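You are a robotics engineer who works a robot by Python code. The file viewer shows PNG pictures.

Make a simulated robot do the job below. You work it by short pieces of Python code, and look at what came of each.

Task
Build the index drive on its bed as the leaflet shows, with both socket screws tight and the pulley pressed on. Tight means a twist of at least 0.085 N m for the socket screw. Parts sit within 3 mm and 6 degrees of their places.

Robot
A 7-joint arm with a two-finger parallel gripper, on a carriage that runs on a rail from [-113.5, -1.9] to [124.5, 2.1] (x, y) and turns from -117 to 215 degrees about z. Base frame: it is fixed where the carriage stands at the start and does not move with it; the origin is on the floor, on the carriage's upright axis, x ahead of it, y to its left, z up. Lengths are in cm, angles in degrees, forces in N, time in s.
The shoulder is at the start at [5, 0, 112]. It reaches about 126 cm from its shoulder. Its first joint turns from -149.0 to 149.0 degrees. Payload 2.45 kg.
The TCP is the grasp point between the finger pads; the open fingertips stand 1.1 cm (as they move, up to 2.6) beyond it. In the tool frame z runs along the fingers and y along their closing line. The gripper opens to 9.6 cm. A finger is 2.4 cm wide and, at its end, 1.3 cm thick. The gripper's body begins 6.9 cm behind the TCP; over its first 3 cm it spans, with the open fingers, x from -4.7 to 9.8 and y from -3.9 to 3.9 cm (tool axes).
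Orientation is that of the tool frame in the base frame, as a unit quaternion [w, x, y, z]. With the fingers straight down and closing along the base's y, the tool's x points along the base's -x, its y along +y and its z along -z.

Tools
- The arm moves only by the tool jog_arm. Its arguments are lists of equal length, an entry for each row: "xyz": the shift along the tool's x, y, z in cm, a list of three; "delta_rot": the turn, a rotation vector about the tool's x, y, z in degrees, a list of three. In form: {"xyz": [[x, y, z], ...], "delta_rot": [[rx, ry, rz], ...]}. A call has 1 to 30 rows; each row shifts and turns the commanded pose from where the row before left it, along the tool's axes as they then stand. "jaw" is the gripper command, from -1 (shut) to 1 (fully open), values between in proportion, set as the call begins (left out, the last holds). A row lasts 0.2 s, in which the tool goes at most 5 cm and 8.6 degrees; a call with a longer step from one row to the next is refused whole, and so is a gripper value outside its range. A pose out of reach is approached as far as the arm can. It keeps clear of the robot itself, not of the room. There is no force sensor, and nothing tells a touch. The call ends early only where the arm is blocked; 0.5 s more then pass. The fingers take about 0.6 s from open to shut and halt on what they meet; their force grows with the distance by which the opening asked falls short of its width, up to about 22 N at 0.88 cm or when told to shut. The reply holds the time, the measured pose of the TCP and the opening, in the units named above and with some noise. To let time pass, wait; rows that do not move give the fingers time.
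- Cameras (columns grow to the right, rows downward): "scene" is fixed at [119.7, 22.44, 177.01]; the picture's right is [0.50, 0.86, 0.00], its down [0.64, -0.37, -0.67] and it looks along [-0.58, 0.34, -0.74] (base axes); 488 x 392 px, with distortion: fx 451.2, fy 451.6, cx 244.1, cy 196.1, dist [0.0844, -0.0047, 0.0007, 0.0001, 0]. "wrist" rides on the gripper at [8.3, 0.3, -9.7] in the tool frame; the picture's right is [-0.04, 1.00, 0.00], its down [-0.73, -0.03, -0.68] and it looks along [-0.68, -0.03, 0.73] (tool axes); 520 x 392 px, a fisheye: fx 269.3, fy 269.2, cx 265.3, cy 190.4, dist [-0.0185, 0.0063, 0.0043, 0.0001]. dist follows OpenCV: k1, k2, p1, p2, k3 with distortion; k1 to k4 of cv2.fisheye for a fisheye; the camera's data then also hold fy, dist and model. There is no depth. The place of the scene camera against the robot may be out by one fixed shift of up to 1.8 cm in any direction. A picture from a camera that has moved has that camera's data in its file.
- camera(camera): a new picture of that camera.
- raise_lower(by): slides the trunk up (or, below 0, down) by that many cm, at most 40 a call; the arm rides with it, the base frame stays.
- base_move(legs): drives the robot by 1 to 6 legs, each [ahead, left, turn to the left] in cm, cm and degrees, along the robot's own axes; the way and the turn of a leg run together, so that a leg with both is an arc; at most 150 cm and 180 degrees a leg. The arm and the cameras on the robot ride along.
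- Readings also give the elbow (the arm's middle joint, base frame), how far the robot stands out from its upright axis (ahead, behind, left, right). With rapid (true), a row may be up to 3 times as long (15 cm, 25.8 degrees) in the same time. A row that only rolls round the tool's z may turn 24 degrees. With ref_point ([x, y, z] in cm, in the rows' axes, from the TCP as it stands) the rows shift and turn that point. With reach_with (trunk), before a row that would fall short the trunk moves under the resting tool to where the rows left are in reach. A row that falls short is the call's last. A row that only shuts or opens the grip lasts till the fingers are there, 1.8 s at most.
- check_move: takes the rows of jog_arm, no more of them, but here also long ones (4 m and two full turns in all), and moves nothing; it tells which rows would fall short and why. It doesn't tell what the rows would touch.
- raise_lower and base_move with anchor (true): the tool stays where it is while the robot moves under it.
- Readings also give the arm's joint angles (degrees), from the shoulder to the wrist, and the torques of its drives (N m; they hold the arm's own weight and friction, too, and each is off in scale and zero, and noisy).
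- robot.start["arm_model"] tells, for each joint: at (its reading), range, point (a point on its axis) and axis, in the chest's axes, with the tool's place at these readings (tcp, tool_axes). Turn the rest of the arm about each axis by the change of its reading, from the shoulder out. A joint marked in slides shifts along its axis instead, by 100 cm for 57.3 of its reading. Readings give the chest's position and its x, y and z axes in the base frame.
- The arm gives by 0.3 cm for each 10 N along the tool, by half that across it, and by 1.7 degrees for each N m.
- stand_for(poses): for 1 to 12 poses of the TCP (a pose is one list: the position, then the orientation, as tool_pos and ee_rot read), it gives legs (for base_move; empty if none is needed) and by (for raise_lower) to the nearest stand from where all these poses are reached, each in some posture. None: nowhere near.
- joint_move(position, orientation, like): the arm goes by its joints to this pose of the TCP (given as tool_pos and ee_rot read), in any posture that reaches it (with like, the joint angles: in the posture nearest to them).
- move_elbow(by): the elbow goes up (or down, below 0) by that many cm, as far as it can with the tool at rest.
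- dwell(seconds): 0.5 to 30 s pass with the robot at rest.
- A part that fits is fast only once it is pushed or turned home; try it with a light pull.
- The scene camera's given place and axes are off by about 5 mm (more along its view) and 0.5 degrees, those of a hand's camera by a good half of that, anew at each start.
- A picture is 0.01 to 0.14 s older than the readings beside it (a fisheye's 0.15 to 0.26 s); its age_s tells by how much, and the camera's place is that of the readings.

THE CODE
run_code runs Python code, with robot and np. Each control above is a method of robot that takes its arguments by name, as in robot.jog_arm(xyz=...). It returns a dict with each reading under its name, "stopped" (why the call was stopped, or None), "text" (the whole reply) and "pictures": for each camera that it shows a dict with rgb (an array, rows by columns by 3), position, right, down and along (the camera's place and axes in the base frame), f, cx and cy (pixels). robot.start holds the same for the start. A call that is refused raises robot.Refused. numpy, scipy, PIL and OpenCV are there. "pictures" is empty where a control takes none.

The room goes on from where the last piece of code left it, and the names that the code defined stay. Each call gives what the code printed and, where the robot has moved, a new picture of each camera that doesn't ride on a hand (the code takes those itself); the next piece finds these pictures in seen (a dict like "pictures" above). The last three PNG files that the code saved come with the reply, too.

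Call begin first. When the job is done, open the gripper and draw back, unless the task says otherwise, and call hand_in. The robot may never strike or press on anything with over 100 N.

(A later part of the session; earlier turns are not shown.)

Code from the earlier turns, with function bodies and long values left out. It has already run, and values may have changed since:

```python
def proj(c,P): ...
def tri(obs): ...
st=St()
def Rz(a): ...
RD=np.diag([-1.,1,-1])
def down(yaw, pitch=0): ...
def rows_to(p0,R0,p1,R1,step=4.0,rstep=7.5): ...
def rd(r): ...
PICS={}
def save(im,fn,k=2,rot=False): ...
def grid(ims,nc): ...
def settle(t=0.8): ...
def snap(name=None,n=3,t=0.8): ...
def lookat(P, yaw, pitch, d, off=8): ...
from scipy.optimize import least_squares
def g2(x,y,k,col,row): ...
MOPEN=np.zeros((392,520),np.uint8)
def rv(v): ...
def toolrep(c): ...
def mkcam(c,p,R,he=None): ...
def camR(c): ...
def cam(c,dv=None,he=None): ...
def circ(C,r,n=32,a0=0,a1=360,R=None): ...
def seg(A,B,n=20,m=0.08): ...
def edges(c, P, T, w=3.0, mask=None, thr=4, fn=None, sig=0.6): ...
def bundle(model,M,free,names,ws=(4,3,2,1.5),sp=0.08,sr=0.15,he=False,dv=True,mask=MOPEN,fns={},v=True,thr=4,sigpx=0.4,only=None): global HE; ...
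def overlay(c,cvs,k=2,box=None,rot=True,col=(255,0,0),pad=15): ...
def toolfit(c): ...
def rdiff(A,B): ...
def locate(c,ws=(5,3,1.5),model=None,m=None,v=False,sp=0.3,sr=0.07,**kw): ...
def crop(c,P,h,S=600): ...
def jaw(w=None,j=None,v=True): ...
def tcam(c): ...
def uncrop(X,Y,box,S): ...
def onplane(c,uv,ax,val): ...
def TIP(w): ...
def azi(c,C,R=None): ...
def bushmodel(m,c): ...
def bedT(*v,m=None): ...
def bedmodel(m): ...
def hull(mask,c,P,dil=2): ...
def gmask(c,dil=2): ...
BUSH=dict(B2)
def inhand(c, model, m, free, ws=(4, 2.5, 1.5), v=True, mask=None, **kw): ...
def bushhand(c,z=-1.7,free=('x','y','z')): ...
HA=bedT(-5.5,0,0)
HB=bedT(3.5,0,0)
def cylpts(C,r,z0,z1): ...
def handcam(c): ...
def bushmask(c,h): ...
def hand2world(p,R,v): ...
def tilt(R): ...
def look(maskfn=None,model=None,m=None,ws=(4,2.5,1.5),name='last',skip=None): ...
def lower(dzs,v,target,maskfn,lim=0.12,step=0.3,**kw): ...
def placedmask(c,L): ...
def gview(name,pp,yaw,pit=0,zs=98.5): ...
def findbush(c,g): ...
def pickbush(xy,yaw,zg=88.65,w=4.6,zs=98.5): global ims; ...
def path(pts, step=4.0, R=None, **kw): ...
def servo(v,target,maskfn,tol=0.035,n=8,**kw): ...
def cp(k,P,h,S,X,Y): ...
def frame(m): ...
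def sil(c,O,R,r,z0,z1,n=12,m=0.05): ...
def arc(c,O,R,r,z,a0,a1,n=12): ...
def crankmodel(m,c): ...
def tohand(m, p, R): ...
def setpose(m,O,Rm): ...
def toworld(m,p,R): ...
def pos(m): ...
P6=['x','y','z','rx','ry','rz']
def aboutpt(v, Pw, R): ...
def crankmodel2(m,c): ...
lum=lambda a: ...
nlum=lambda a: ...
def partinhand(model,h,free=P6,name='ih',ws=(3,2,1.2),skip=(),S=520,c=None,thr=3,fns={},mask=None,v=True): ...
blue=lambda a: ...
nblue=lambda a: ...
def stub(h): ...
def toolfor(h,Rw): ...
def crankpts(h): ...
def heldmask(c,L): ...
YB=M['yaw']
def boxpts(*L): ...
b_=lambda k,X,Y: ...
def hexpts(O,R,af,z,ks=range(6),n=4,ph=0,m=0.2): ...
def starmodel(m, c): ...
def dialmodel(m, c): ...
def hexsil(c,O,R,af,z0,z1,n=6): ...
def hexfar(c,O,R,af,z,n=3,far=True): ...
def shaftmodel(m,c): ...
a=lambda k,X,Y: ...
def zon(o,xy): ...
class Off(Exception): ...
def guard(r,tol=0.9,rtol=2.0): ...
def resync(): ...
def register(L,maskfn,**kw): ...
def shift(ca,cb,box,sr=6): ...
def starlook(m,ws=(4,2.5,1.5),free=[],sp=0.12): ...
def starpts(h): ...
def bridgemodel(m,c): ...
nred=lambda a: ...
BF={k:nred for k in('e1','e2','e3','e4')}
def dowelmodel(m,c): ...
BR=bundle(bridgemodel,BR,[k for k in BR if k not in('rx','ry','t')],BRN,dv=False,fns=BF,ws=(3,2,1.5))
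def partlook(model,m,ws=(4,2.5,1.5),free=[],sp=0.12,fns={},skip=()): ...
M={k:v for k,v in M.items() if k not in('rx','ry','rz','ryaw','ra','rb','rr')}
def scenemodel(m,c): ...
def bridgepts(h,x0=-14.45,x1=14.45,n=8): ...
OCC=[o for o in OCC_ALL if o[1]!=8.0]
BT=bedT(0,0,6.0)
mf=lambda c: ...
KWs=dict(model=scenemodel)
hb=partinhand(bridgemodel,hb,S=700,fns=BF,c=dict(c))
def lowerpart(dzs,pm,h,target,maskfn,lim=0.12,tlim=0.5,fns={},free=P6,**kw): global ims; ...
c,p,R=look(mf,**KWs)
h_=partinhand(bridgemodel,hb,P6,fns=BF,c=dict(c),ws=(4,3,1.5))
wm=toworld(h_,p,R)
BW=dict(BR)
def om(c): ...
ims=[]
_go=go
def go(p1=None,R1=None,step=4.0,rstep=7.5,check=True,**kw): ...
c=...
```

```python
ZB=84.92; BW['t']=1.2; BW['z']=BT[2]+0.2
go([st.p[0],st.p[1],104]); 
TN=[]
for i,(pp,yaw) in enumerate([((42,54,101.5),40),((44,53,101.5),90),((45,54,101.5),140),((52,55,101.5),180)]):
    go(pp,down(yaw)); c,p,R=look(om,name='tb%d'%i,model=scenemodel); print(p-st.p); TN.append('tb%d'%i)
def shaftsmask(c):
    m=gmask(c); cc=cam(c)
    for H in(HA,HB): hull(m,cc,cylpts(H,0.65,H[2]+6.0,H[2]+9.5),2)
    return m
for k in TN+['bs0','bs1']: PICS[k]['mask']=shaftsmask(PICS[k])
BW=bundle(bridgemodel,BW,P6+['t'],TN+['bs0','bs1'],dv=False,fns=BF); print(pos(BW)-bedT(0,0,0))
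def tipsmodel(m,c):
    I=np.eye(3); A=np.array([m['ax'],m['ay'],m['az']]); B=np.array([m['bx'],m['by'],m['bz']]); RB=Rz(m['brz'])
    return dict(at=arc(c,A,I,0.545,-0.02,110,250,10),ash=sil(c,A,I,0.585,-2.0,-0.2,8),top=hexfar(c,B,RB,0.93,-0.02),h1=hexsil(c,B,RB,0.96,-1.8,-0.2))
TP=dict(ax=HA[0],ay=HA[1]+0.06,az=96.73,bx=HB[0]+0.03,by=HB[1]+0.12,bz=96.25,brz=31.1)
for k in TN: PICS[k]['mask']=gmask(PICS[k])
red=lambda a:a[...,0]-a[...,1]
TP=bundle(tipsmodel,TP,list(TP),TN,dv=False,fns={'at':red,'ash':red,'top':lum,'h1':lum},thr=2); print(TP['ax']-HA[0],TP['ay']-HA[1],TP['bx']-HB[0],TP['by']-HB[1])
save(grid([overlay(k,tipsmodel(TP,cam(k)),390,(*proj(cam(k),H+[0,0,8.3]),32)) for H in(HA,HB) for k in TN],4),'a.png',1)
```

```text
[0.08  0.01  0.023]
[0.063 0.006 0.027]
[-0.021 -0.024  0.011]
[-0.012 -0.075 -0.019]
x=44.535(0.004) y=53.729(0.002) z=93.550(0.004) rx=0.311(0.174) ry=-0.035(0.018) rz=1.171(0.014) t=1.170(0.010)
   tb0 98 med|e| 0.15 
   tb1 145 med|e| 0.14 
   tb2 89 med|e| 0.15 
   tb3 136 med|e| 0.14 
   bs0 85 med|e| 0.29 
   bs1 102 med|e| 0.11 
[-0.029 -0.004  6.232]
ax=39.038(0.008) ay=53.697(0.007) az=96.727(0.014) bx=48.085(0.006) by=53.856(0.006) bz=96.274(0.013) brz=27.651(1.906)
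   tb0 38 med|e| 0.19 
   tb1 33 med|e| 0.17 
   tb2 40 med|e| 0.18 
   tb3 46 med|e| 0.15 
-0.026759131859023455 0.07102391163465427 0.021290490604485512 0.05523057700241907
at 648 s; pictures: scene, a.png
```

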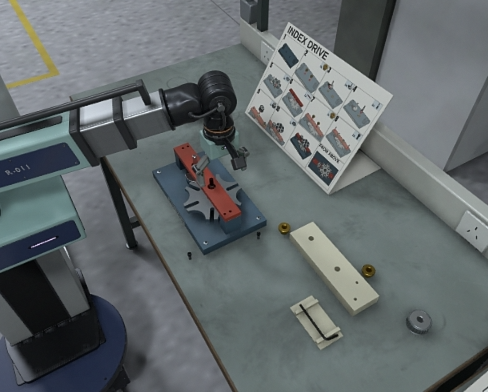

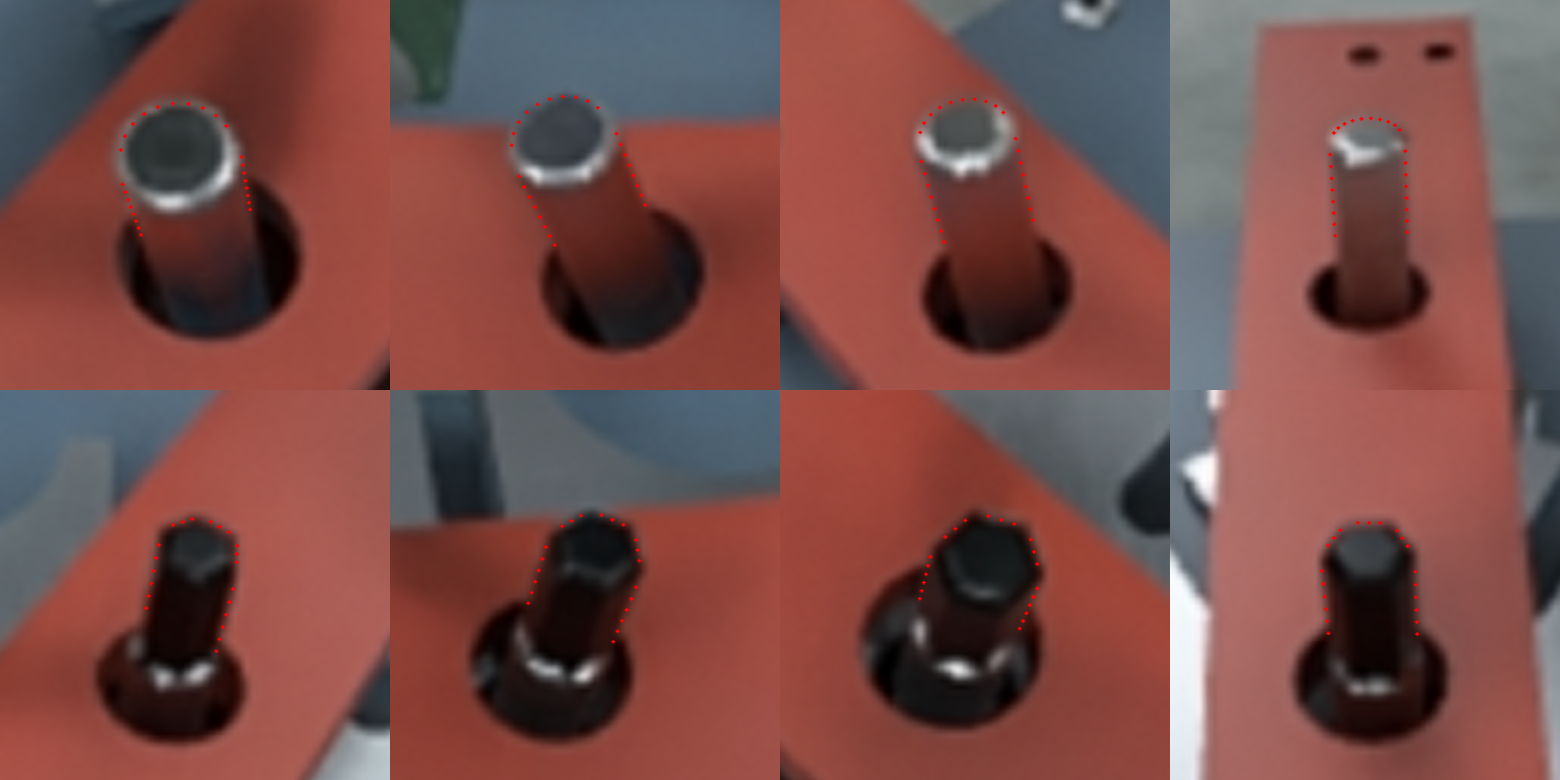

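```python
def bundle(model,M,free,names,ws=(4,3,2,1.5),sp=0.08,sr=0.15,dv=True,mask=MOPEN,fns={},v=True,thr=4,sigpx=0.4,pri=None):
    M=dict(M); nf=len(free); cs=[PICS[k] if isinstance(k,str) else k for k in names]
    x=np.r_[[M[k] for k in free],np.concatenate([c.get('dv',np.zeros(6)) for c in cs]) if dv else []]; o=nf
    def unp(x):
        m=dict(M); m.update(zip(free,x[:nf])); return m,[cam(c,x[o+6*i:o+6*i+6] if dv else None) for i,c in enumerate(cs)]
    import inspect; percam=len(inspect.signature(model).parameters)>1
    for w in ws:
        m,cams=unp(x); ob=[]; c0=cams; PP=[]
        for i,c in enumerate(cams):
            cvs=model(m,c) if percam else model(m); Q=[];N=[];OK=[]
            for k,(P,T) in cvs.items():
                mk=cs[i].get('mask',mask)
                if isinstance(mk,dict): mk=mk.get(k[0],mk['_'])
                q,n,ok=edges(c,P,T,w,mk,thr,fns.get(k,fns.get('*')))
                if k in cs[i].get('skip',()): ok[:]=False
                Q.append(q);N.append(n);OK.append(ok)
            OK=np.concatenate(OK); ob.append((np.vstack(Q)[OK],np.vstack(N)[OK],OK)); PP.append(np.vstack([a for a,b in cvs.values()]))
        def res(x,raw=False):
            m,cams=unp(x); out=[]
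            for i,(c,(q,n,ok)) in enumerate(zip(cams,ob)):
                P=PP[i] if nf==0 else np.vstack([a for a,b in (model(m,c0[i]) if percam else model(m)).values()])
                out.append(((proj(c,P[ok])-q)*n).sum(1))
            if raw: return out
            e=np.concatenate(out)/sigpx; e=np.sign(e)*np.sqrt(np.log1p(e*e)); pr=[]
            if dv: pr.append((x[o:].reshape(-1,6)/np.array([sp]*3+[sr]*3)).ravel())
            if pri: pr.append([(m[k]-a)/b for k,(a,b) in pri.items()])
            return np.concatenate([e]+pr)
        s=least_squares(res,x,max_nfev=25,x_scale='jac'); x=s.x
    m,cams=unp(x)
    if dv:
        for i,c in enumerate(cs): c['dv']=x[o+6*i:o+6*i+6].copy()
    sd=np.sqrt(np.diag(np.linalg.pinv(s.jac.T@s.jac))); st.sd=sd
    if v:
        print(' '.join('%s=%.3f(%.3f)'%(k,m[k],sd[i]) for i,k in enumerate(free)))
        for k,c,e in zip(names,cs,res(x,True)): print('  ',k if isinstance(k,str) else '',len(e),'med|e| %.2f'%np.median(np.abs(e)),c.get('dv') if dv else '')
    return m
BW.update(rx=0,ry=0,t=1.2,z=93.54)
def topmodel(m,c):
    cv=scenemodel(m,c)
    for k in ['PA','PB']+[a+b for a in 'LR' for b in '1234']: cv.pop(k)
    cv.update({'#'+k:v for k,v in bridgemodel(BW,c).items()}); return cv
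UP=[(HA,0.65,93.3,96.8),(HB,0.65,93.3,96.35)]
def topmask(c,held=()):
    m=gmask(c); cc=cam(c); hc=handcam(c)
    for P in held: hull(m,hc,P,2)
    for C,r,z0,z1 in UP: hull(m,cc,cylpts(C,r,z0,z1),2)
    m2=m.copy()
    for P in bridgepts(BW): hull(m2,cc,P,3)
    for C,r,z0,z1 in OCC: hull(m2,cc,cylpts(C,r,z0,z1),2)
    for s in(-1,1): hull(m2,cc,[bedT(s*13+x,y,z) for x in(-1.4,1.4) for y in(-2.2,2.2) for z in(0,5)],2)
    m3=m2.copy(); hull(m3,cc,cylpts(HB,8,88.9,90.1),2)
    return {'_':m3,'*':m2,'#':m}
TK=dict(model=topmodel)
c,p,R=look(topmask,**TK); print(p-st.p,st.sd)
BUSH.update(H=1.9)
go([st.p[0],st.p[1],102]); jaw(5.0); go([63.8,65.75,101],down(180))
h=pickbush((63.8,65.75),180,zs=None); save(grid(ims,4),'a.png',1)
```

```text
[ 0.004 -0.056 -0.002] [0.01  0.009 0.016 0.041 0.042 0.022]
grip 4.96 
x=-0.056(0.007) y=0.002(0.007)
    52 med|e| 0.33 
x=-0.058(0.007) y=-0.001(0.007)
    52 med|e| 0.34 
grip 3.02 
x=-0.065(0.007) y=-0.026(0.008)
    47 med|e| 0.29
at 662 s; pictures: scene, a.png
```

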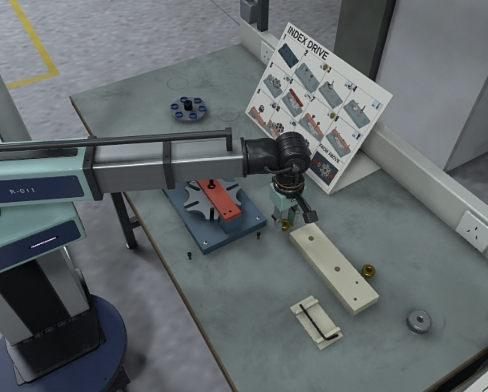

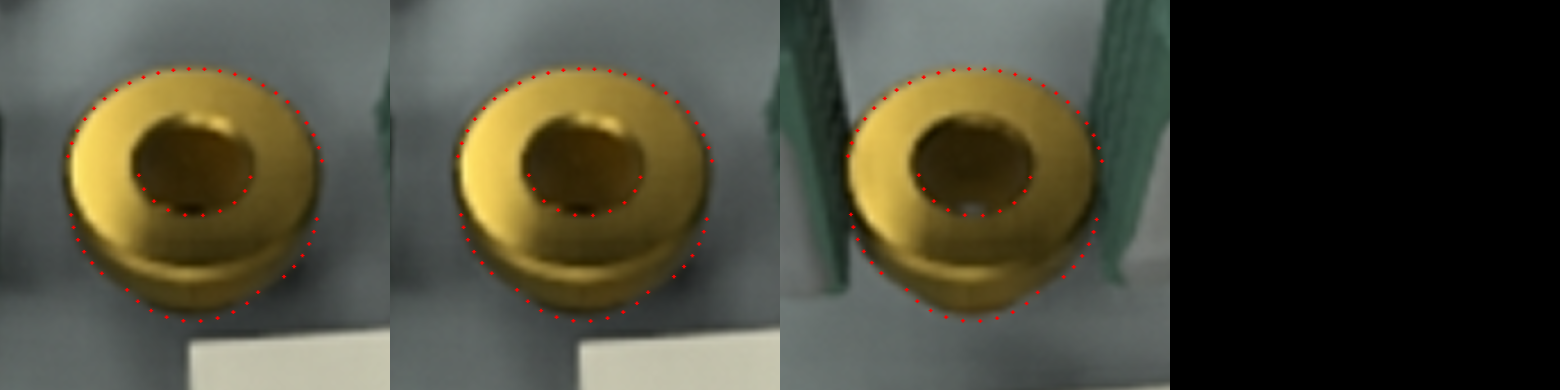

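```python
BUSH.update(H=1.83)
go([st.p[0],st.p[1],103],step=3); go([TP['ax'],TP['ay'],103],down(90)); go([TP['ax'],TP['ay'],101.4],step=1)
ims=[]; h=bushhand(snap(),-1.7,('x','y')); v=[h['x'],0,-3.7]
mf=lambda c:topmask(c,[cylpts((h['x'],0),1.5,-1.7,-2.5),cylpts((h['x'],0),1.0,-1.7,-3.7)])
TA=np.array([TP['ax'],TP['ay']-0.01,TP['az']])
c,p,R=servo(v,TA+[0,0,0.25],mf,tol=0.03,**TK)
save(overlay(c,topmodel(M,cam(c)),2),'a.png',1); save(grid([ims[0],crop(c,TA,45,390)],2),'b.png',1.5)
```

```text
x=-0.056(0.007) y=-0.007(0.008)
    44 med|e| 0.32 
  servo err [-0.064 -0.135  0.789] tilt [0.22 0.42]
  servo err [0.026 0.029 0.021] tilt [0.15 0.44]
  servo err [ 0.01   0.011 -0.016] tilt [0.15 0.43]
at 672 s; pictures: scene, a.png, b.png
```

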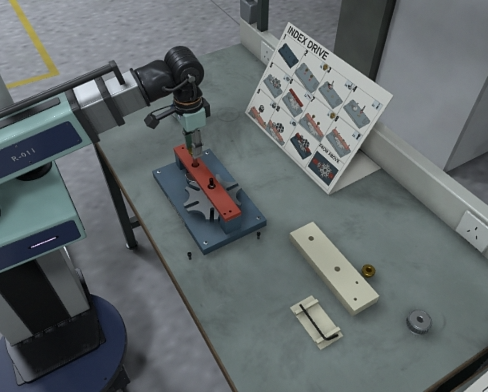

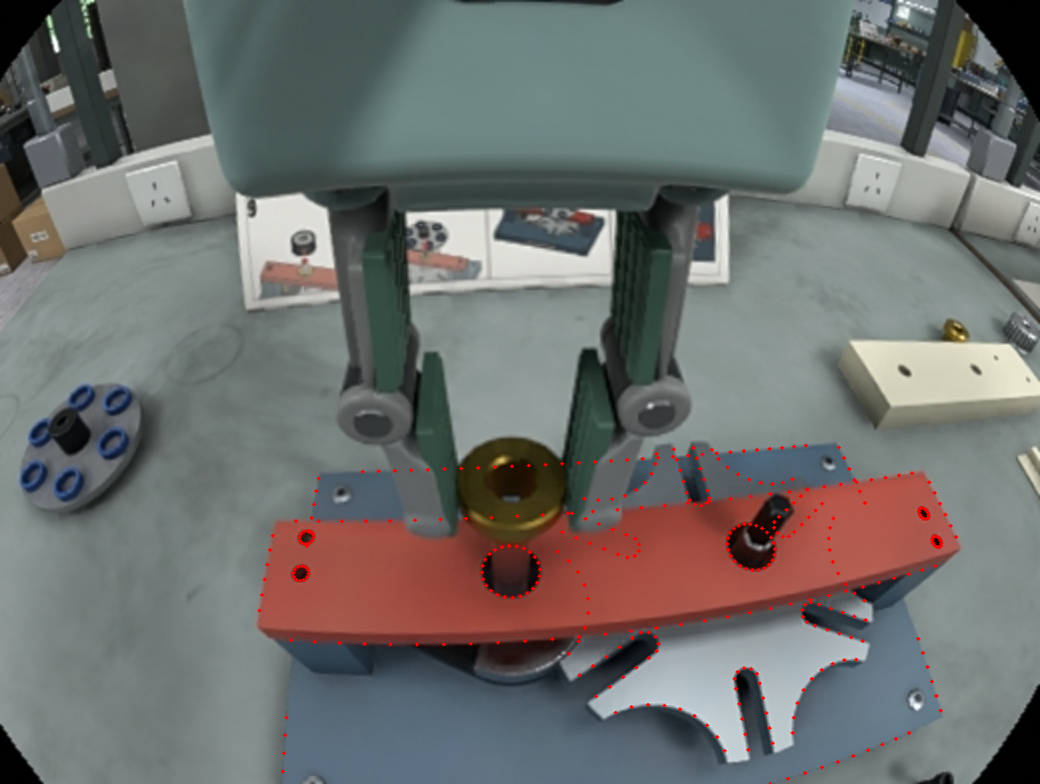

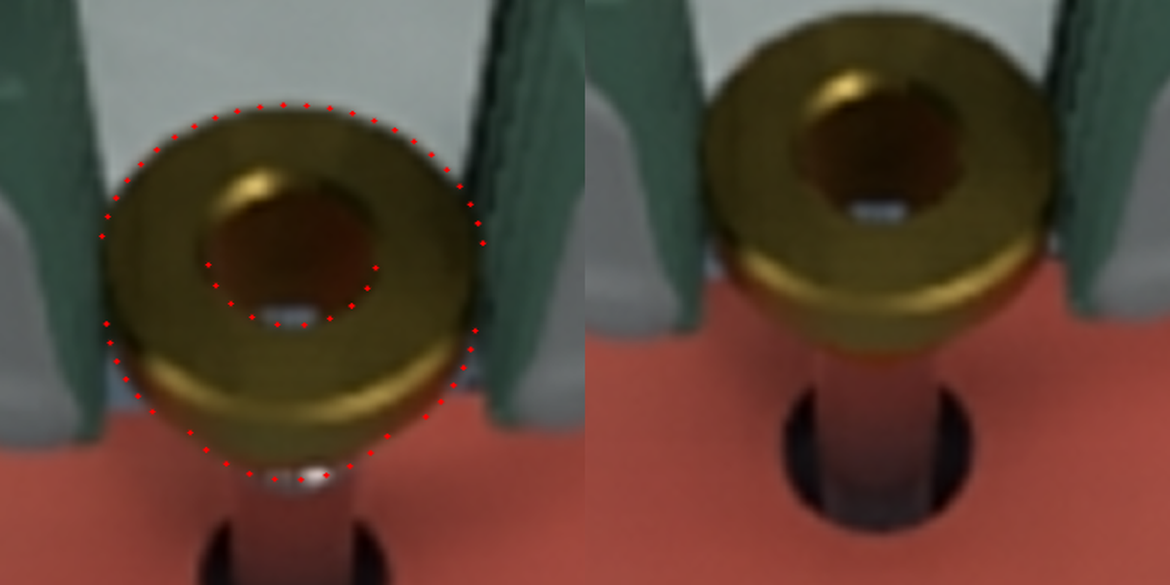

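```python
def bw(*v): return pos(BW)+frame(BW)@np.array(v,float)
BA=bw(-5.5,0,0); BB=bw(3.5,0,0); print(BA,BB)
c,p,R=lower([0.3,0.2,0.3,0.6,0.9,0.8],v,BA,mf,lim=0.13,**TK)
save(crop(c,BA+[0,0,1],45,600),'b.png',1)
```

```text
[39.036 53.617 93.54 ] [48.034 53.8   93.54 ]
  down 0.30 pt [0.013 0.093 3.114] lag -0.009 tilt [0.2  0.44] tq 18.55 grip 3.02
  down 0.20 pt [0.009 0.084 2.967] lag 0.044 tilt [0.12 0.4 ] tq 18.23 grip 3.02
  down 0.30 pt [0.016 0.066 2.655] lag 0.032 tilt [0.12 0.47] tq 17.67 grip 3.02
  down 0.60 pt [0.009 0.054 2.021] lag -0.003 tilt [0.14 0.43] tq 19.04 grip 3.02
  down 0.90 pt [0.02  0.069 1.165] lag 0.042 tilt [0.13 0.43] tq 17.88 grip 3.02
  down 0.80 pt [0.041 0.084 0.366] lag 0.043 tilt [0.16 0.44] tq 17.75 grip 3.02
at 681 s; pictures: scene, b.png
```

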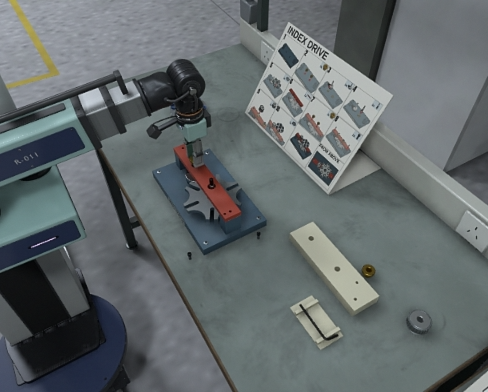

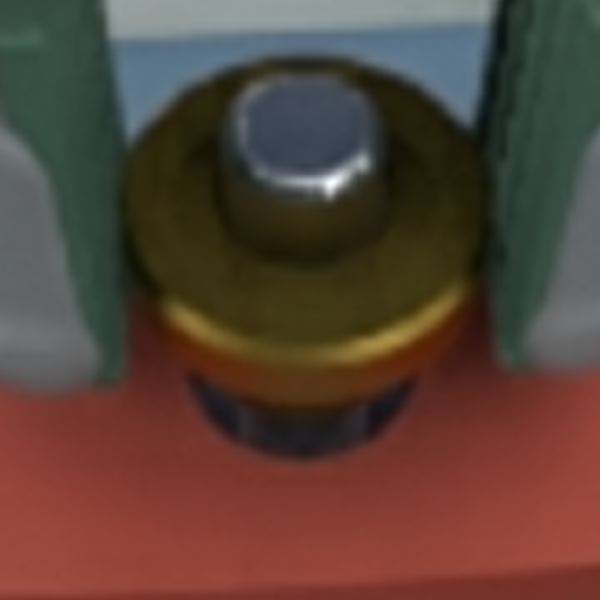

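```python
go(st.p+[-0.04,-0.07,-0.15])
c,p,R=lower([0.25,0.2,0.3,0.3,0.15],v,BA,mf,lim=0.13,**TK)
def seatcheck(P,z0):
    c,p,R=look(topmask,**TK); c['mask']=gmask(c); c['skip']=('bot','bore')
    b=dict(BUSH); b.update(x=P[0],y=P[1],z=z0); b=bundle(bushmodel,b,['z'],[c],dv=False,ws=(5,3,1.5)); print('top above',b['z']-P[2]); return overlay(c,bushmodel(b,cam(c)),600,'auto')
if hand2world(p,R,v)[2]-BA[2]<-0.5:
    jaw(4.5); go(st.p+[0,0,2.5],step=1.5); UP.append((BA,1.5,93.5,94.5)); save(seatcheck(BA,BA[2]+0.8),'a.png',1)
```

```text
down 0.25 pt [ 0.008 -0.004 -0.055] lag 0.047 tilt [0.18 0.46] tq 17.42 grip 3.02
  down 0.20 pt [-0.006 -0.035 -0.346] lag -0.044 tilt [0.14 0.49] tq 18.12 grip 3.02
  down 0.30 pt [ 0.028 -0.025 -0.655] lag -0.053 tilt [0.13 0.43] tq 18.59 grip 3.02
  down 0.30 pt [-0.01  -0.03  -0.958] lag -0.056 tilt [0.16 0.41] tq 19.0 grip 3.02
  down 0.15 pt [ 0.011 -0.025 -1.042] lag 0.010 tilt [0.16 0.37] tq 17.07 grip 3.02
grip 4.49 
z=94.182(0.022)
    28 med|e| 0.46 
top above 0.6423712111723461
at 691 s; pictures: scene, a.png
```

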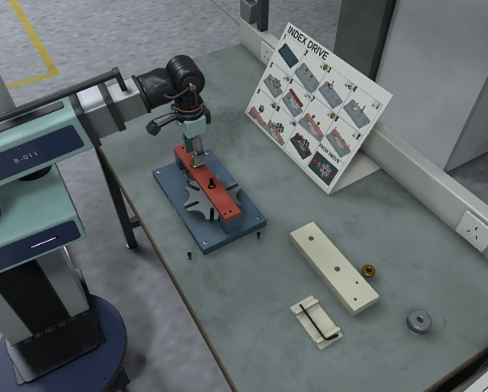

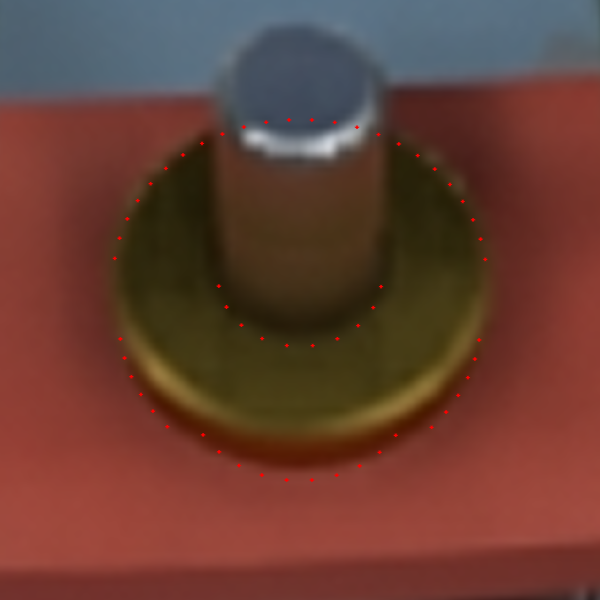

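```python
go([st.p[0],st.p[1],103],step=3); go([83.6,75.83,100],down(90))
h=pickbush((83.6,75.83),90,zs=None); save(grid(ims,4),'a.png',1)
go([st.p[0],st.p[1],103],step=3); go([TP['bx'],TP['by'],103],down(90)); go([TP['bx'],TP['by'],101.0],step=1)
ims=[]; h=bushhand(snap(),-1.7,('x','y')); v=[h['x'],0,-3.7]
TB=np.array([TP['bx'],TP['by']-0.01,TP['bz']])
c,p,R=servo(v,TB+[0,0,0.25],mf,tol=0.03,**TK)
save(grid([ims[0],crop(c,TB,45,390)],2),'b.png',1.5)
```

```text
x=-0.192(0.006) y=-0.126(0.007)
    51 med|e| 0.22 
x=-0.052(0.006) y=-0.083(0.007)
    51 med|e| 0.25 
grip 2.92 
x=-0.067(0.007) y=-0.002(0.007)
    37 med|e| 0.17 
x=-0.065(0.006) y=-0.005(0.007)
    40 med|e| 0.11 
  servo err [-0.08  -0.     0.754] tilt [0.21 0.15]
  servo err [ 0.017  0.007 -0.013] tilt [0.23 0.14]
at 714 s; pictures: scene, a.png, b.png
```

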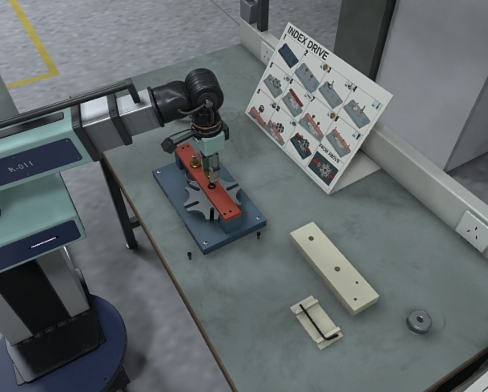

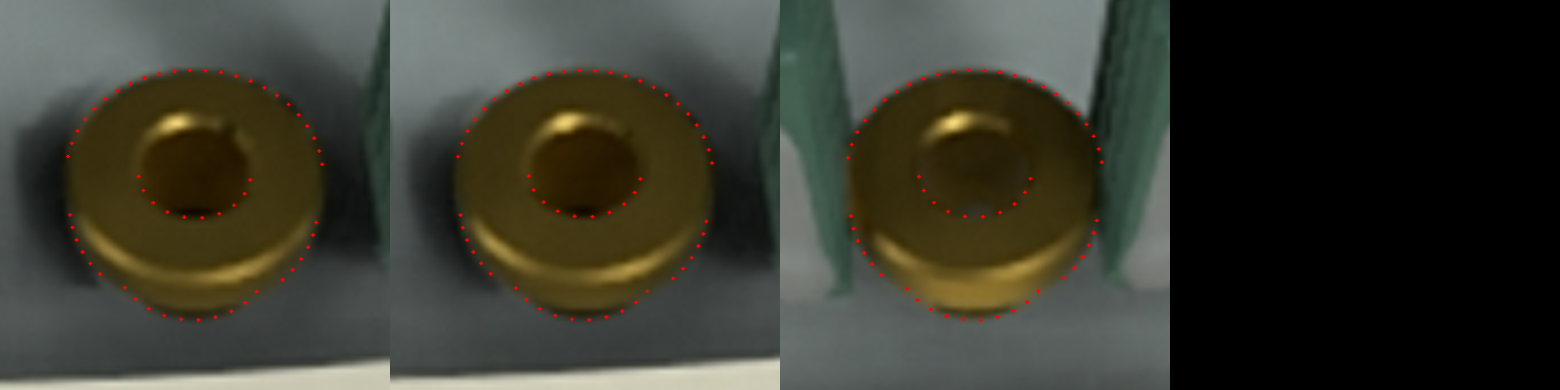

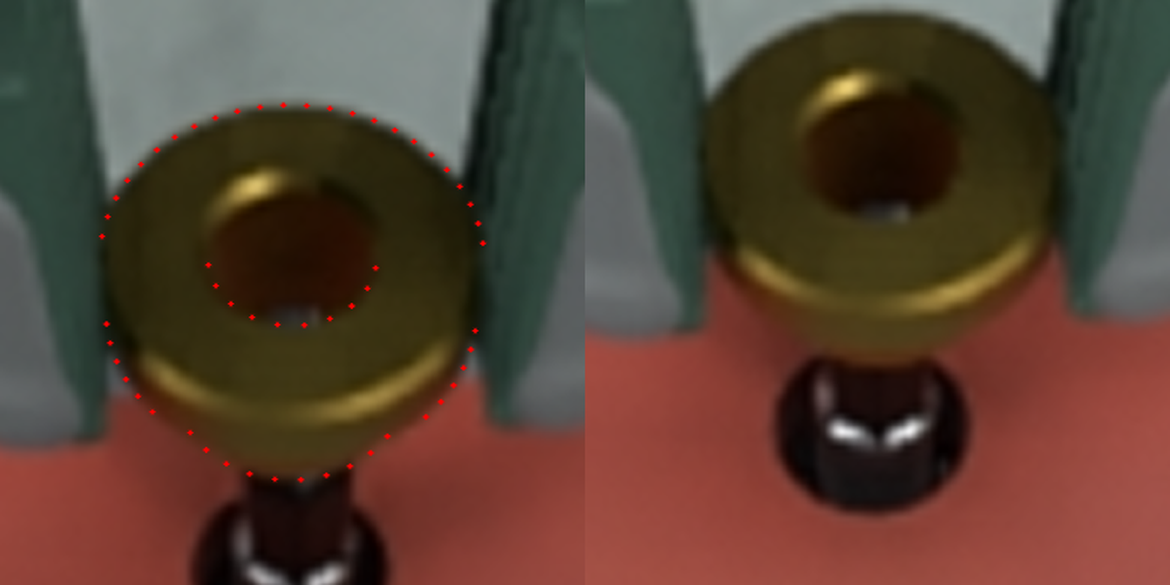

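```python
c,p,R=lower([0.3,0.2,0.3,0.6,0.6,0.3,0.3],v,BB,mf,lim=0.13,**TK)
e=hand2world(p,R,v)-BB; print(e)
if e[2]<0.5:
    go(st.p-[e[0]-0.01,e[1]-0.01,0.15])
    c,p,R=lower([0.25,0.2,0.3,0.3,0.12],v,BB,mf,lim=0.13,**TK)
if hand2world(p,R,v)[2]-BB[2]<-0.5:
    jaw(4.5); go(st.p+[0,0,2.5],step=1.5); UP.append((BB,1.5,93.5,94.5)); save(seatcheck(BB,BB[2]+0.8),'a.png',1)
```

```text
down 0.30 pt [0.072 0.054 2.745] lag 0.068 tilt [0.22 0.19] tq 18.05 grip 2.92
  down 0.20 pt [0.071 0.053 2.509] lag 0.032 tilt [0.26 0.16] tq 19.49 grip 2.92
  down 0.30 pt [0.118 0.031 2.202] lag 0.026 tilt [0.3  0.23] tq 18.57 grip 2.92
  down 0.60 pt [0.111 0.046 1.584] lag 0.008 tilt [0.25 0.13] tq 18.73 grip 2.92
  down 0.60 pt [0.111 0.052 1.012] lag 0.036 tilt [0.29 0.14] tq 18.95 grip 2.92
  down 0.30 pt [0.116 0.054 0.698] lag 0.022 tilt [0.2  0.15] tq 19.3 grip 2.92
  down 0.30 pt [0.076 0.051 0.391] lag 0.015 tilt [0.26 0.2 ] tq 18.09 grip 2.92
[0.076 0.051 0.391]
  down 0.25 pt [ 0.067  0.055 -0.062] lag -0.088 tilt [0.24 0.14] tq 19.6 grip 2.92
  down 0.20 pt [ 0.053  0.058 -0.152] lag 0.023 tilt [0.3  0.19] tq 18.29 grip 2.92
  down 0.30 pt [ 0.033  0.046 -0.579] lag -0.104 tilt [0.24 0.16] tq 19.11 grip 2.92
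  down 0.30 pt [ 0.032  0.046 -0.805] lag -0.030 tilt [0.27 0.14] tq 18.5 grip 2.92
  down 0.12 pt [ 0.032  0.047 -0.928] lag -0.033 tilt [0.22 0.15] tq 18.75 grip 2.92
grip 4.49 
z=94.266(0.020)
    27 med|e| 0.58 
top above 0.7260175785940106
at 732 s; pictures: scene, a.png
```

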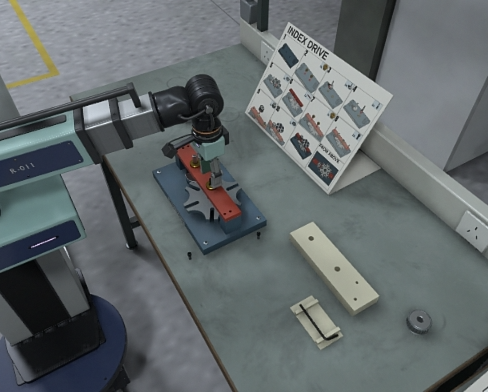

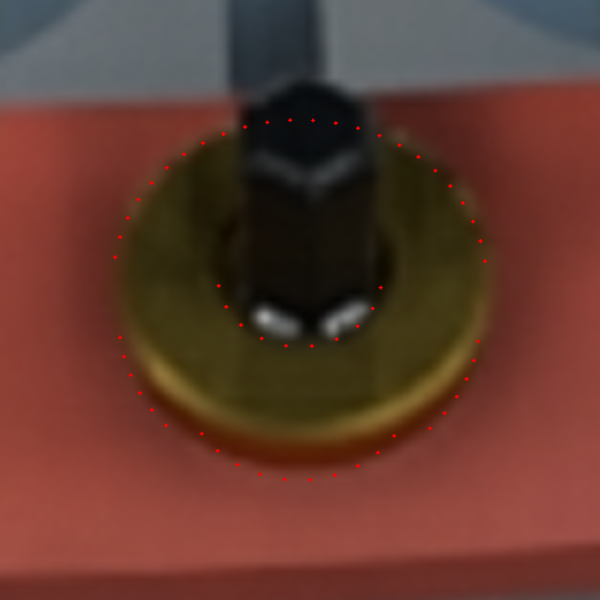

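```python
go([st.p[0],st.p[1],103],step=3); jaw(6.0); ims=[]
S1=np.array([58.9,42.0,86]); S2=np.array([62.0,59.4,86])
for nm,pp,yaw,pit,T in [('s1a',(59,41.2,92),90,0,S1),('s1b',(64,41.5,90.5),180,5,S1),('s1c',(63,42,93),140,0,S1),('s2a',(66,59.4,90.5),180,5,S2),('s2b',(65,56,91),120,0,S2),('s2c',(64.5,59.4,93.5),180,-5,S2)]:
    c=gview(nm,pp,yaw,pit,zs=(103 if nm=='s1a' else 98)); ims.append(crop(c,T,32,520))
save(grid(ims,3),'a.png',1)
```

```text
grip 5.96
at 762 s; pictures: scene, a.png
```

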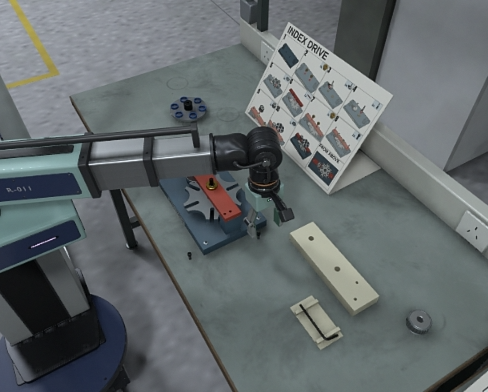

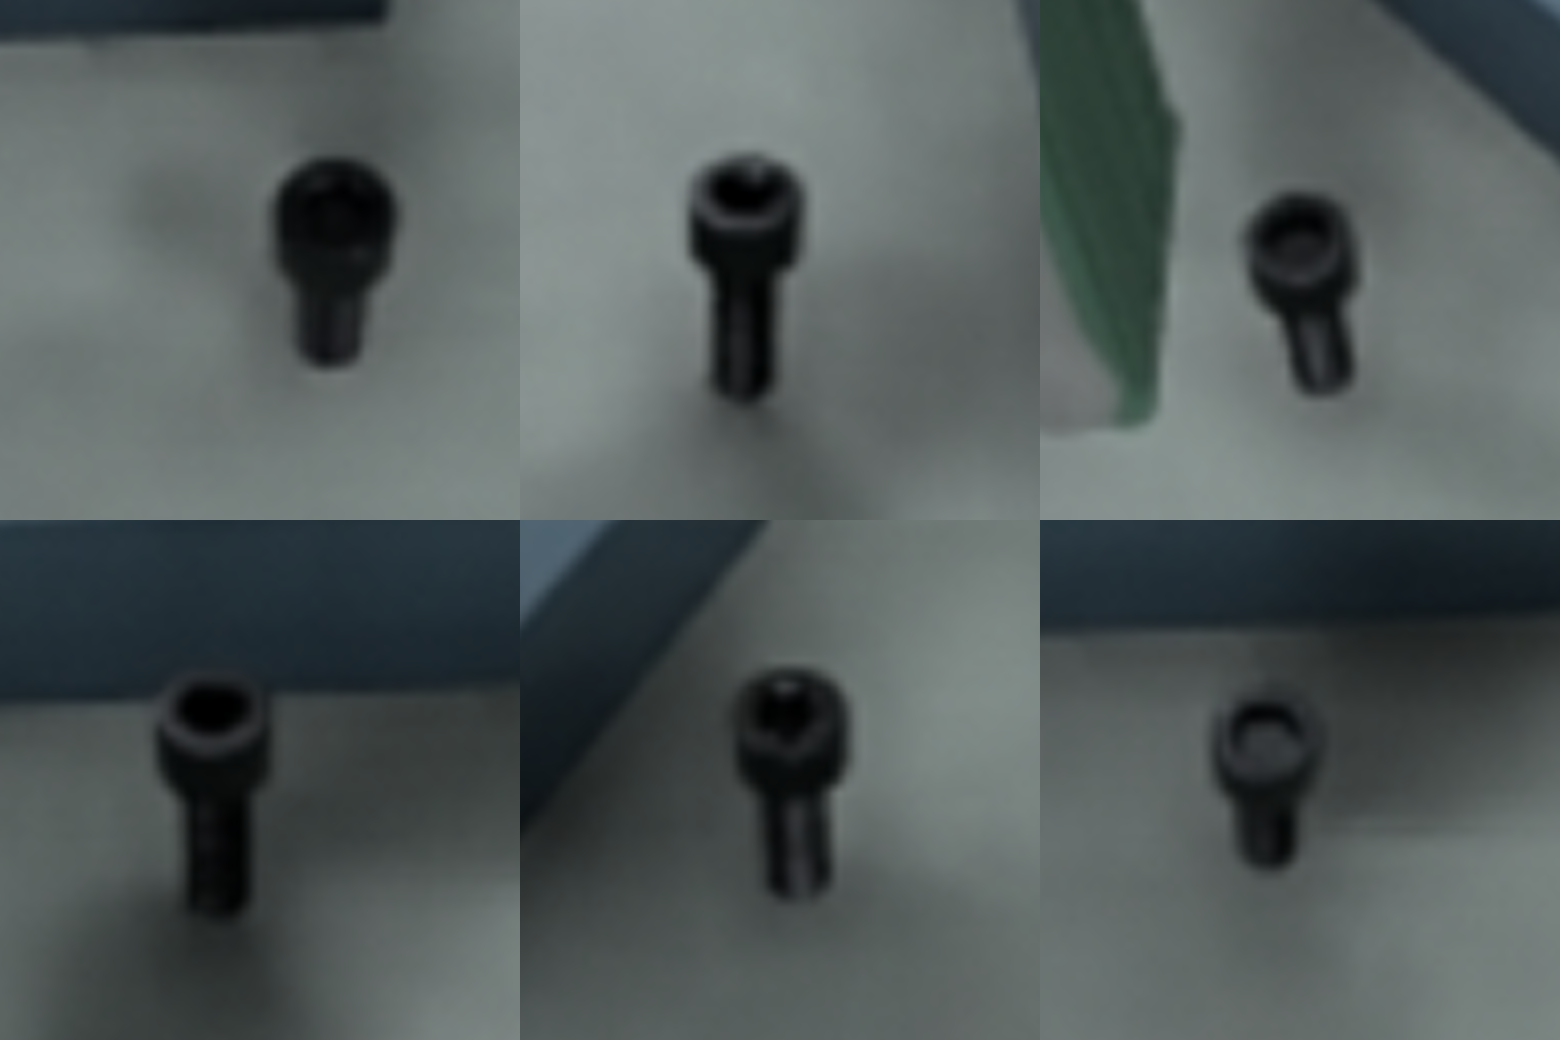

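```python
def screwmodel(m,c):
    R=frame(m); O=pos(m)
    return dict(top=arc(c,O,R,m['R']-0.02,-0.03,100,260,10),hs=sil(c,O,R,m['R'],-m['k']+0.1,-0.1,3),hb=arc(c,O,R,m['R']-0.02,-m['k']+0.02,50,80,2),hb2=arc(c,O,R,m['R']-0.02,-m['k']+0.02,-80,-50,2),sh=sil(c,O,R,m['r'],-m['H']+0.15,-m['k']-0.7,7),bot=arc(c,O,R,m['r']-0.03,-m['H']+0.02,-55,55,5))
a=lambda k,X,Y:cp(k,S1,32,520,X,Y); b_=lambda k,X,Y:cp(k,S2,32,520,X,Y)
P1,e=tri([a('s1a',335,208),a('s1b',226,190),a('s1c',260,238)]); print(P1,e)
P2,e=tri([b_('s2a',213,188),b_('s2b',270,192),b_('s2c',226,214)]); print(P2,e)
SC=[];ims=[]
for P,vs in((P1,['s1a','s1b','s1c']),(P2,['s2a','s2b','s2c'])):
    m=dict(x=P[0],y=P[1],z=P[2],rx=0,ry=0,rz=0,R=0.5,k=0.6,r=0.29,H=P[2]-ZB)
    PICS['s2a']['skip']=('top',)
    m=bundle(screwmodel,m,['x','y','z','R','k','r','H'],vs,sp=0.06,sr=0.07,fns={'*':lum},ws=(3,2,1.2),thr=2); SC.append(m); ims+=[overlay(k,screwmodel(m,cam(k)),500,'auto',pad=8) for k in vs]
save(grid(ims,3),'a.png',1)
```

```text
[59.49  41.694 87.345] [0.32, 0.41, 0.57]
[62.311 59.084 87.311] [1.73, 0.78, 1.09]
x=59.484(0.052) y=41.680(0.043) z=87.373(0.081) R=0.468(0.006) k=0.665(0.039) r=0.283(0.005) H=2.340(0.028)
   s1a 39 med|e| 0.11 [ 0.011 -0.004 -0.016  0.005  0.005 -0.   ]
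   s1b 39 med|e| 0.15 [ 0.017  0.017  0.016  0.017 -0.003 -0.002]
   s1c 39 med|e| 0.09 [-0.028 -0.014  0.     0.001  0.003  0.001]
x=62.382(0.068) y=59.063(0.042) z=87.397(0.098) R=0.467(0.007) k=0.704(0.045) r=0.279(0.005) H=2.388(0.035)
   s2a 28 med|e| 0.04 [-0.05   0.039  0.045  0.002  0.009 -0.004]
   s2b 39 med|e| 0.09 [ 0.047 -0.03  -0.059 -0.014  0.003 -0.001]
   s2c 34 med|e| 0.22 [ 0.003 -0.008  0.014 -0.002 -0.002  0.   ]
at 762 s; pictures: a.png
```

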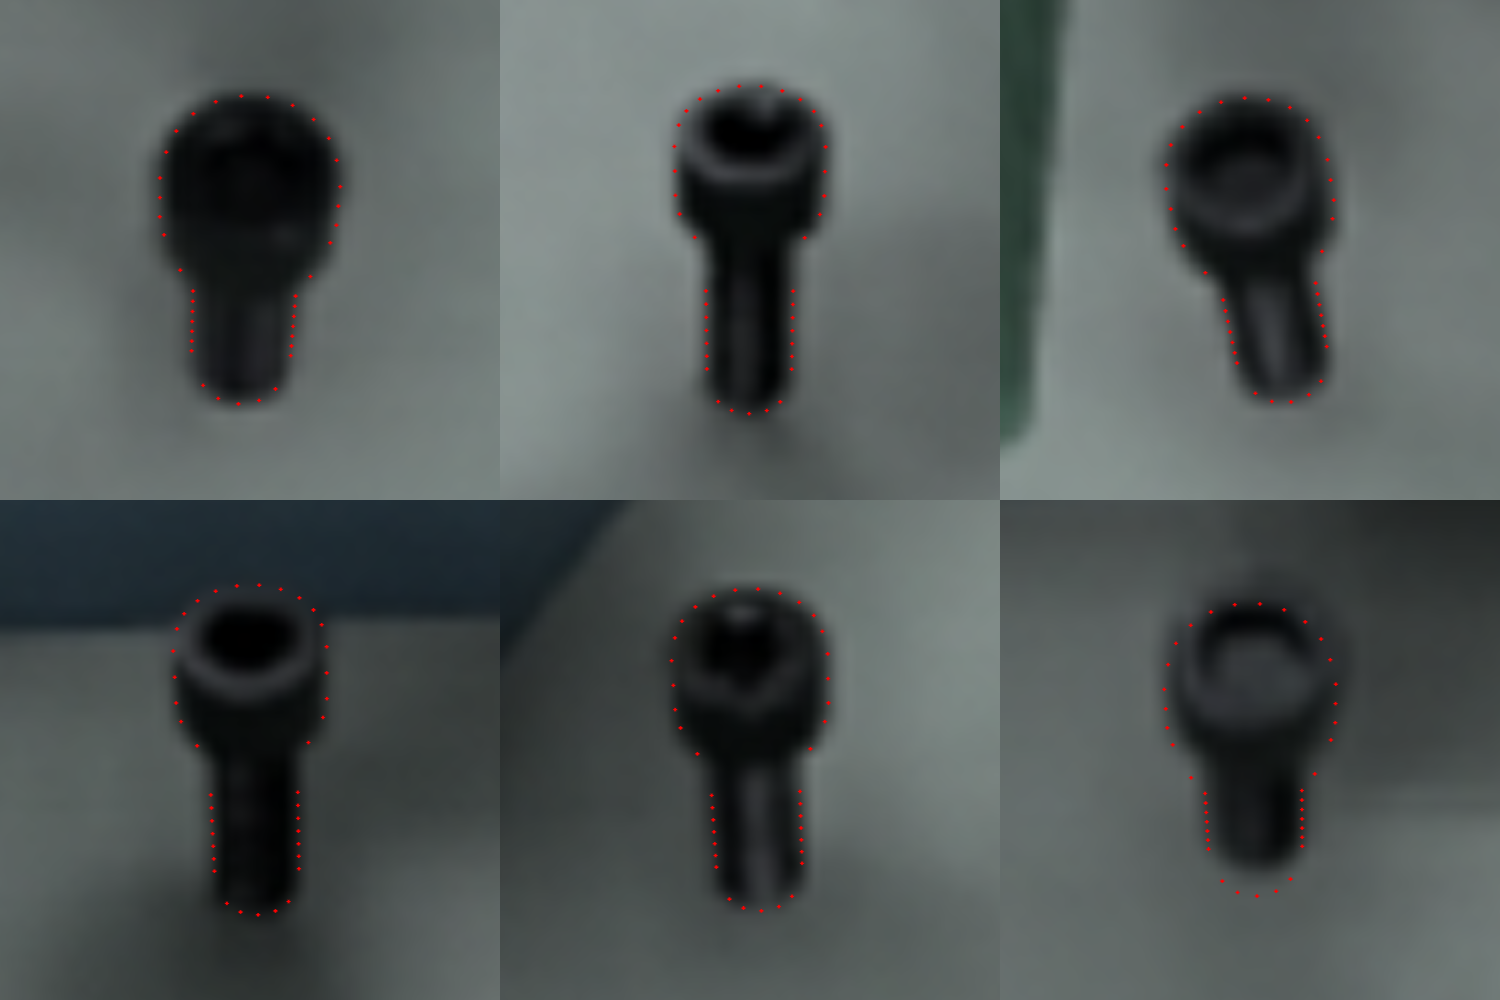

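```python
ZB=84.91
SCR=dict(x=0,y=0,z=ZB+2.4,rx=0,ry=0,rz=0,R=0.47,k=0.65,r=0.283,H=2.35)
SL={'*':lum}
def screwhand(c=None,z=-2.05,free=('x','y'),skip=(),h0=None,v=True):
    h=dict(h0 or SCR); 
    if h0 is None: h.update(x=0,y=0,z=z)
    return partinhand(screwmodel,h,list(free),fns=SL,c=c,skip=skip,ws=(4,2,1.2),thr=2,v=v)
go([62.36,59.07,93.5],down(180)); jaw(2.6); go([62.36,59.07,91],step=1); go([62.36,59.07,89.38],step=0.6)
c,p,R=look(topmask,**TK); print(p-st.p,st.sd,c['meas'][0]-st.p,c['trep'][0]-st.p,tilt(R))
ims=[]; h=screwhand(dict(c),z=SCR['z']-p[2]); save(overlay(c,topmodel(M,cam(c)),2),'a.png',1); save(ims[0],'b.png',1)
```

```text
grip 2.57 
[-0.091  0.22  -0.075] [0.025 0.022 0.024 0.065 0.067 0.062] [0.12 0.14 0.  ] [-0.032 -0.004 -0.14 ] [0.307 0.184]
x=-0.169(0.013) y=0.230(0.005)
    29 med|e| 0.12
at 767 s; pictures: scene, a.png, b.png
```

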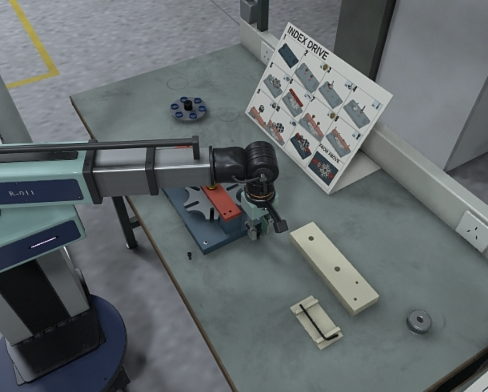

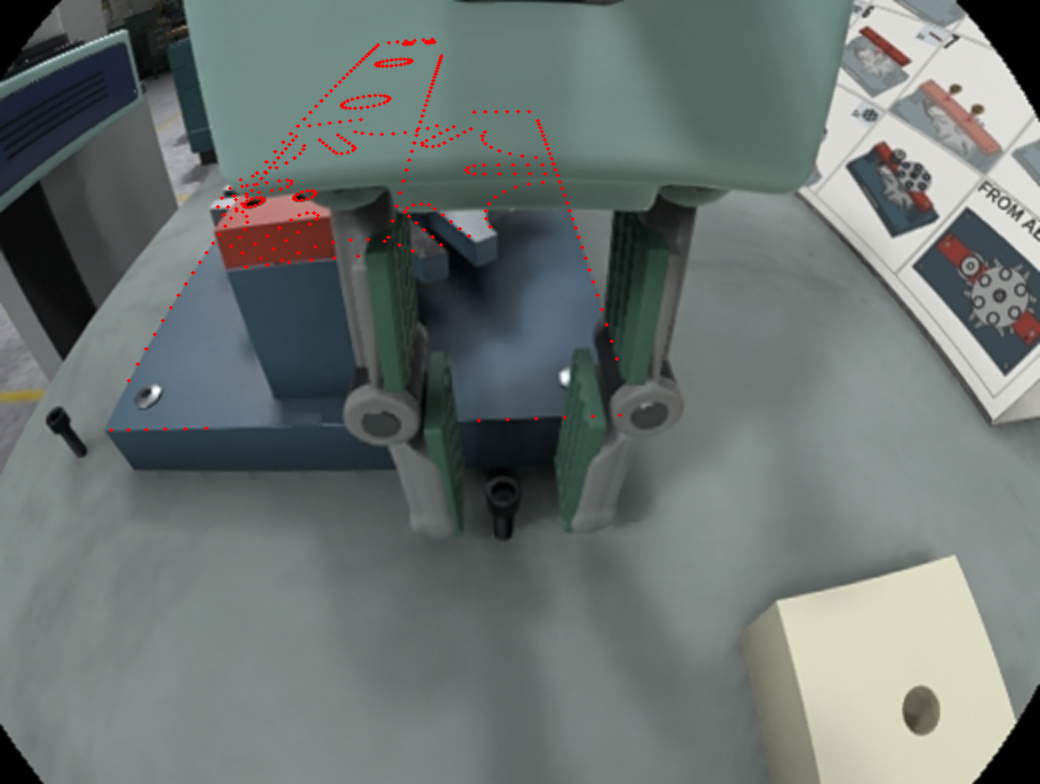

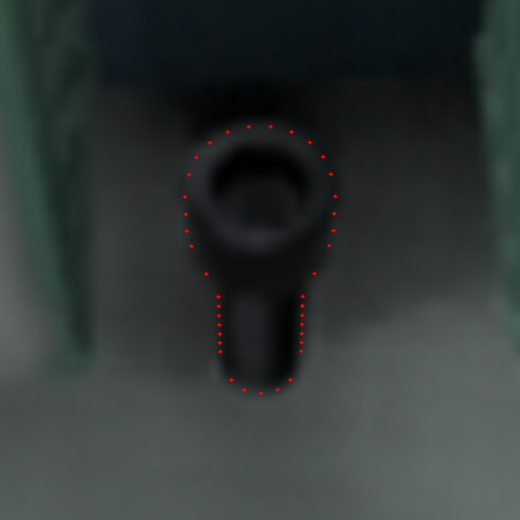

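```python
st.R=rv([0.2,0.22,0])@st.R
for k in('s2a','s2b','s2c'):
    c_=PICS[k]; c_['mask']=topmask(c_); c_['skip']=(); c_['dv']=np.zeros(6); bundle(topmodel,M,[],[c_],sp=0.1,sr=0.07,v=True,ws=(3,2,1.5)); c_['mask']=gmask(c_,1)
PICS['s2a']['skip']=('top',); PICS['s2c']['skip']=('top',); c['mask']=gmask(c,1)
m=bundle(screwmodel,dict(SC[1],R=0.47,k=0.65,r=0.283,H=2.35),['x','y','z'],['s2a','s2b','s2c',c],dv=False,fns=SL,ws=(3,2,1.2),thr=2)
def centre(n=5,tol=(0.04,0.05)):
    global ims
    for i in range(n):
        c,p,R=look(topmask,**TK); ims=[]; h=screwhand(dict(c),z=SCR['z']-p[2],v=False); print('  hand',pos(h),'tilt',tilt(R).round(2),p-st.p)
        if abs(h['x'])<tol[0] and abs(h['y'])<tol[1]: break
        if i<n-1: go(st.p+0.85*st.R@RD@[h['x'],h['y'],0])
    return h,c
go(st.p+st.R@RD@[h['x'],h['y'],0.05],down(180)); h,c=centre()
save(ims[0],'b.png',1)
```

```text
43 med|e| 0.13 [-0.063  0.05  -0.036 -0.008  0.004 -0.01 ]

    110 med|e| 0.16 [ 0.157 -0.026 -0.11   0.016  0.032  0.04 ]

    66 med|e| 0.28 [ 0.13  -0.007 -0.187  0.029  0.009  0.022]
x=62.478(0.007) y=59.073(0.003) z=87.359(0.015)
   s2a 29 med|e| 0.13 
   s2b 39 med|e| 0.19 
   s2c 29 med|e| 0.14 
    30 med|e| 0.14 
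  hand [-0.089 -0.018 -2.032] tilt [ 0.08 -0.34] [-0.02   0.193 -0.086]
  hand [-0.088 -0.019 -2.028] tilt [ 0.07 -0.34] [-0.097  0.173 -0.09 ]
  hand [ 0.221 -0.015 -2.136] tilt [ 0.14 -0.41] [-0.048  0.179  0.017]
  hand [-0.009 -0.003 -2.133] tilt [ 0.21 -0.33] [-0.082  0.168  0.014]
at 771 s; pictures: scene, b.png
```

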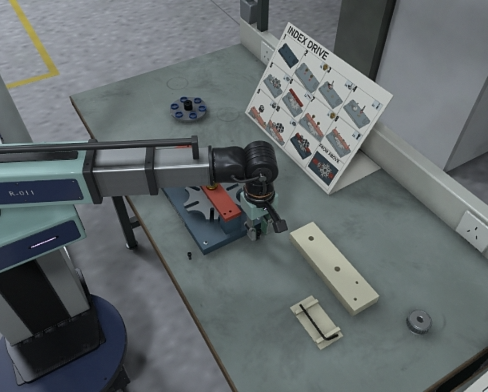

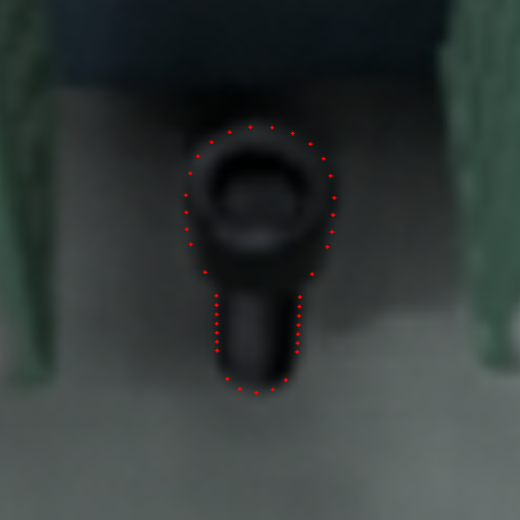

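```python
SCR['z']=87.34; ims=[]
jaw(1.7); jaw(1.25); h=screwhand(z=-2.10); jaw(j=-1); h=screwhand(z=-2.10,skip=('hs',)); go(st.p+[0,0,1.0],step=0.5); go([st.p[0]+1,st.p[1],99.5],step=2)
h=screwhand(z=-2.10,free=('x','y','rx','ry'),skip=('hs',)); save(grid(ims,3),'a.png',1)
```

```text
grip 1.66 
grip 1.24 
x=-0.009(0.016) y=-0.010(0.005)
    30 med|e| 0.13 
grip 0.99 
x=-0.012(0.015) y=-0.015(0.006)
    21 med|e| 0.05 
x=-0.199(0.018) y=0.078(0.021) rx=-2.842(0.686) ry=-4.928(0.629)
    28 med|e| 0.13
at 779 s; pictures: scene, a.png
```

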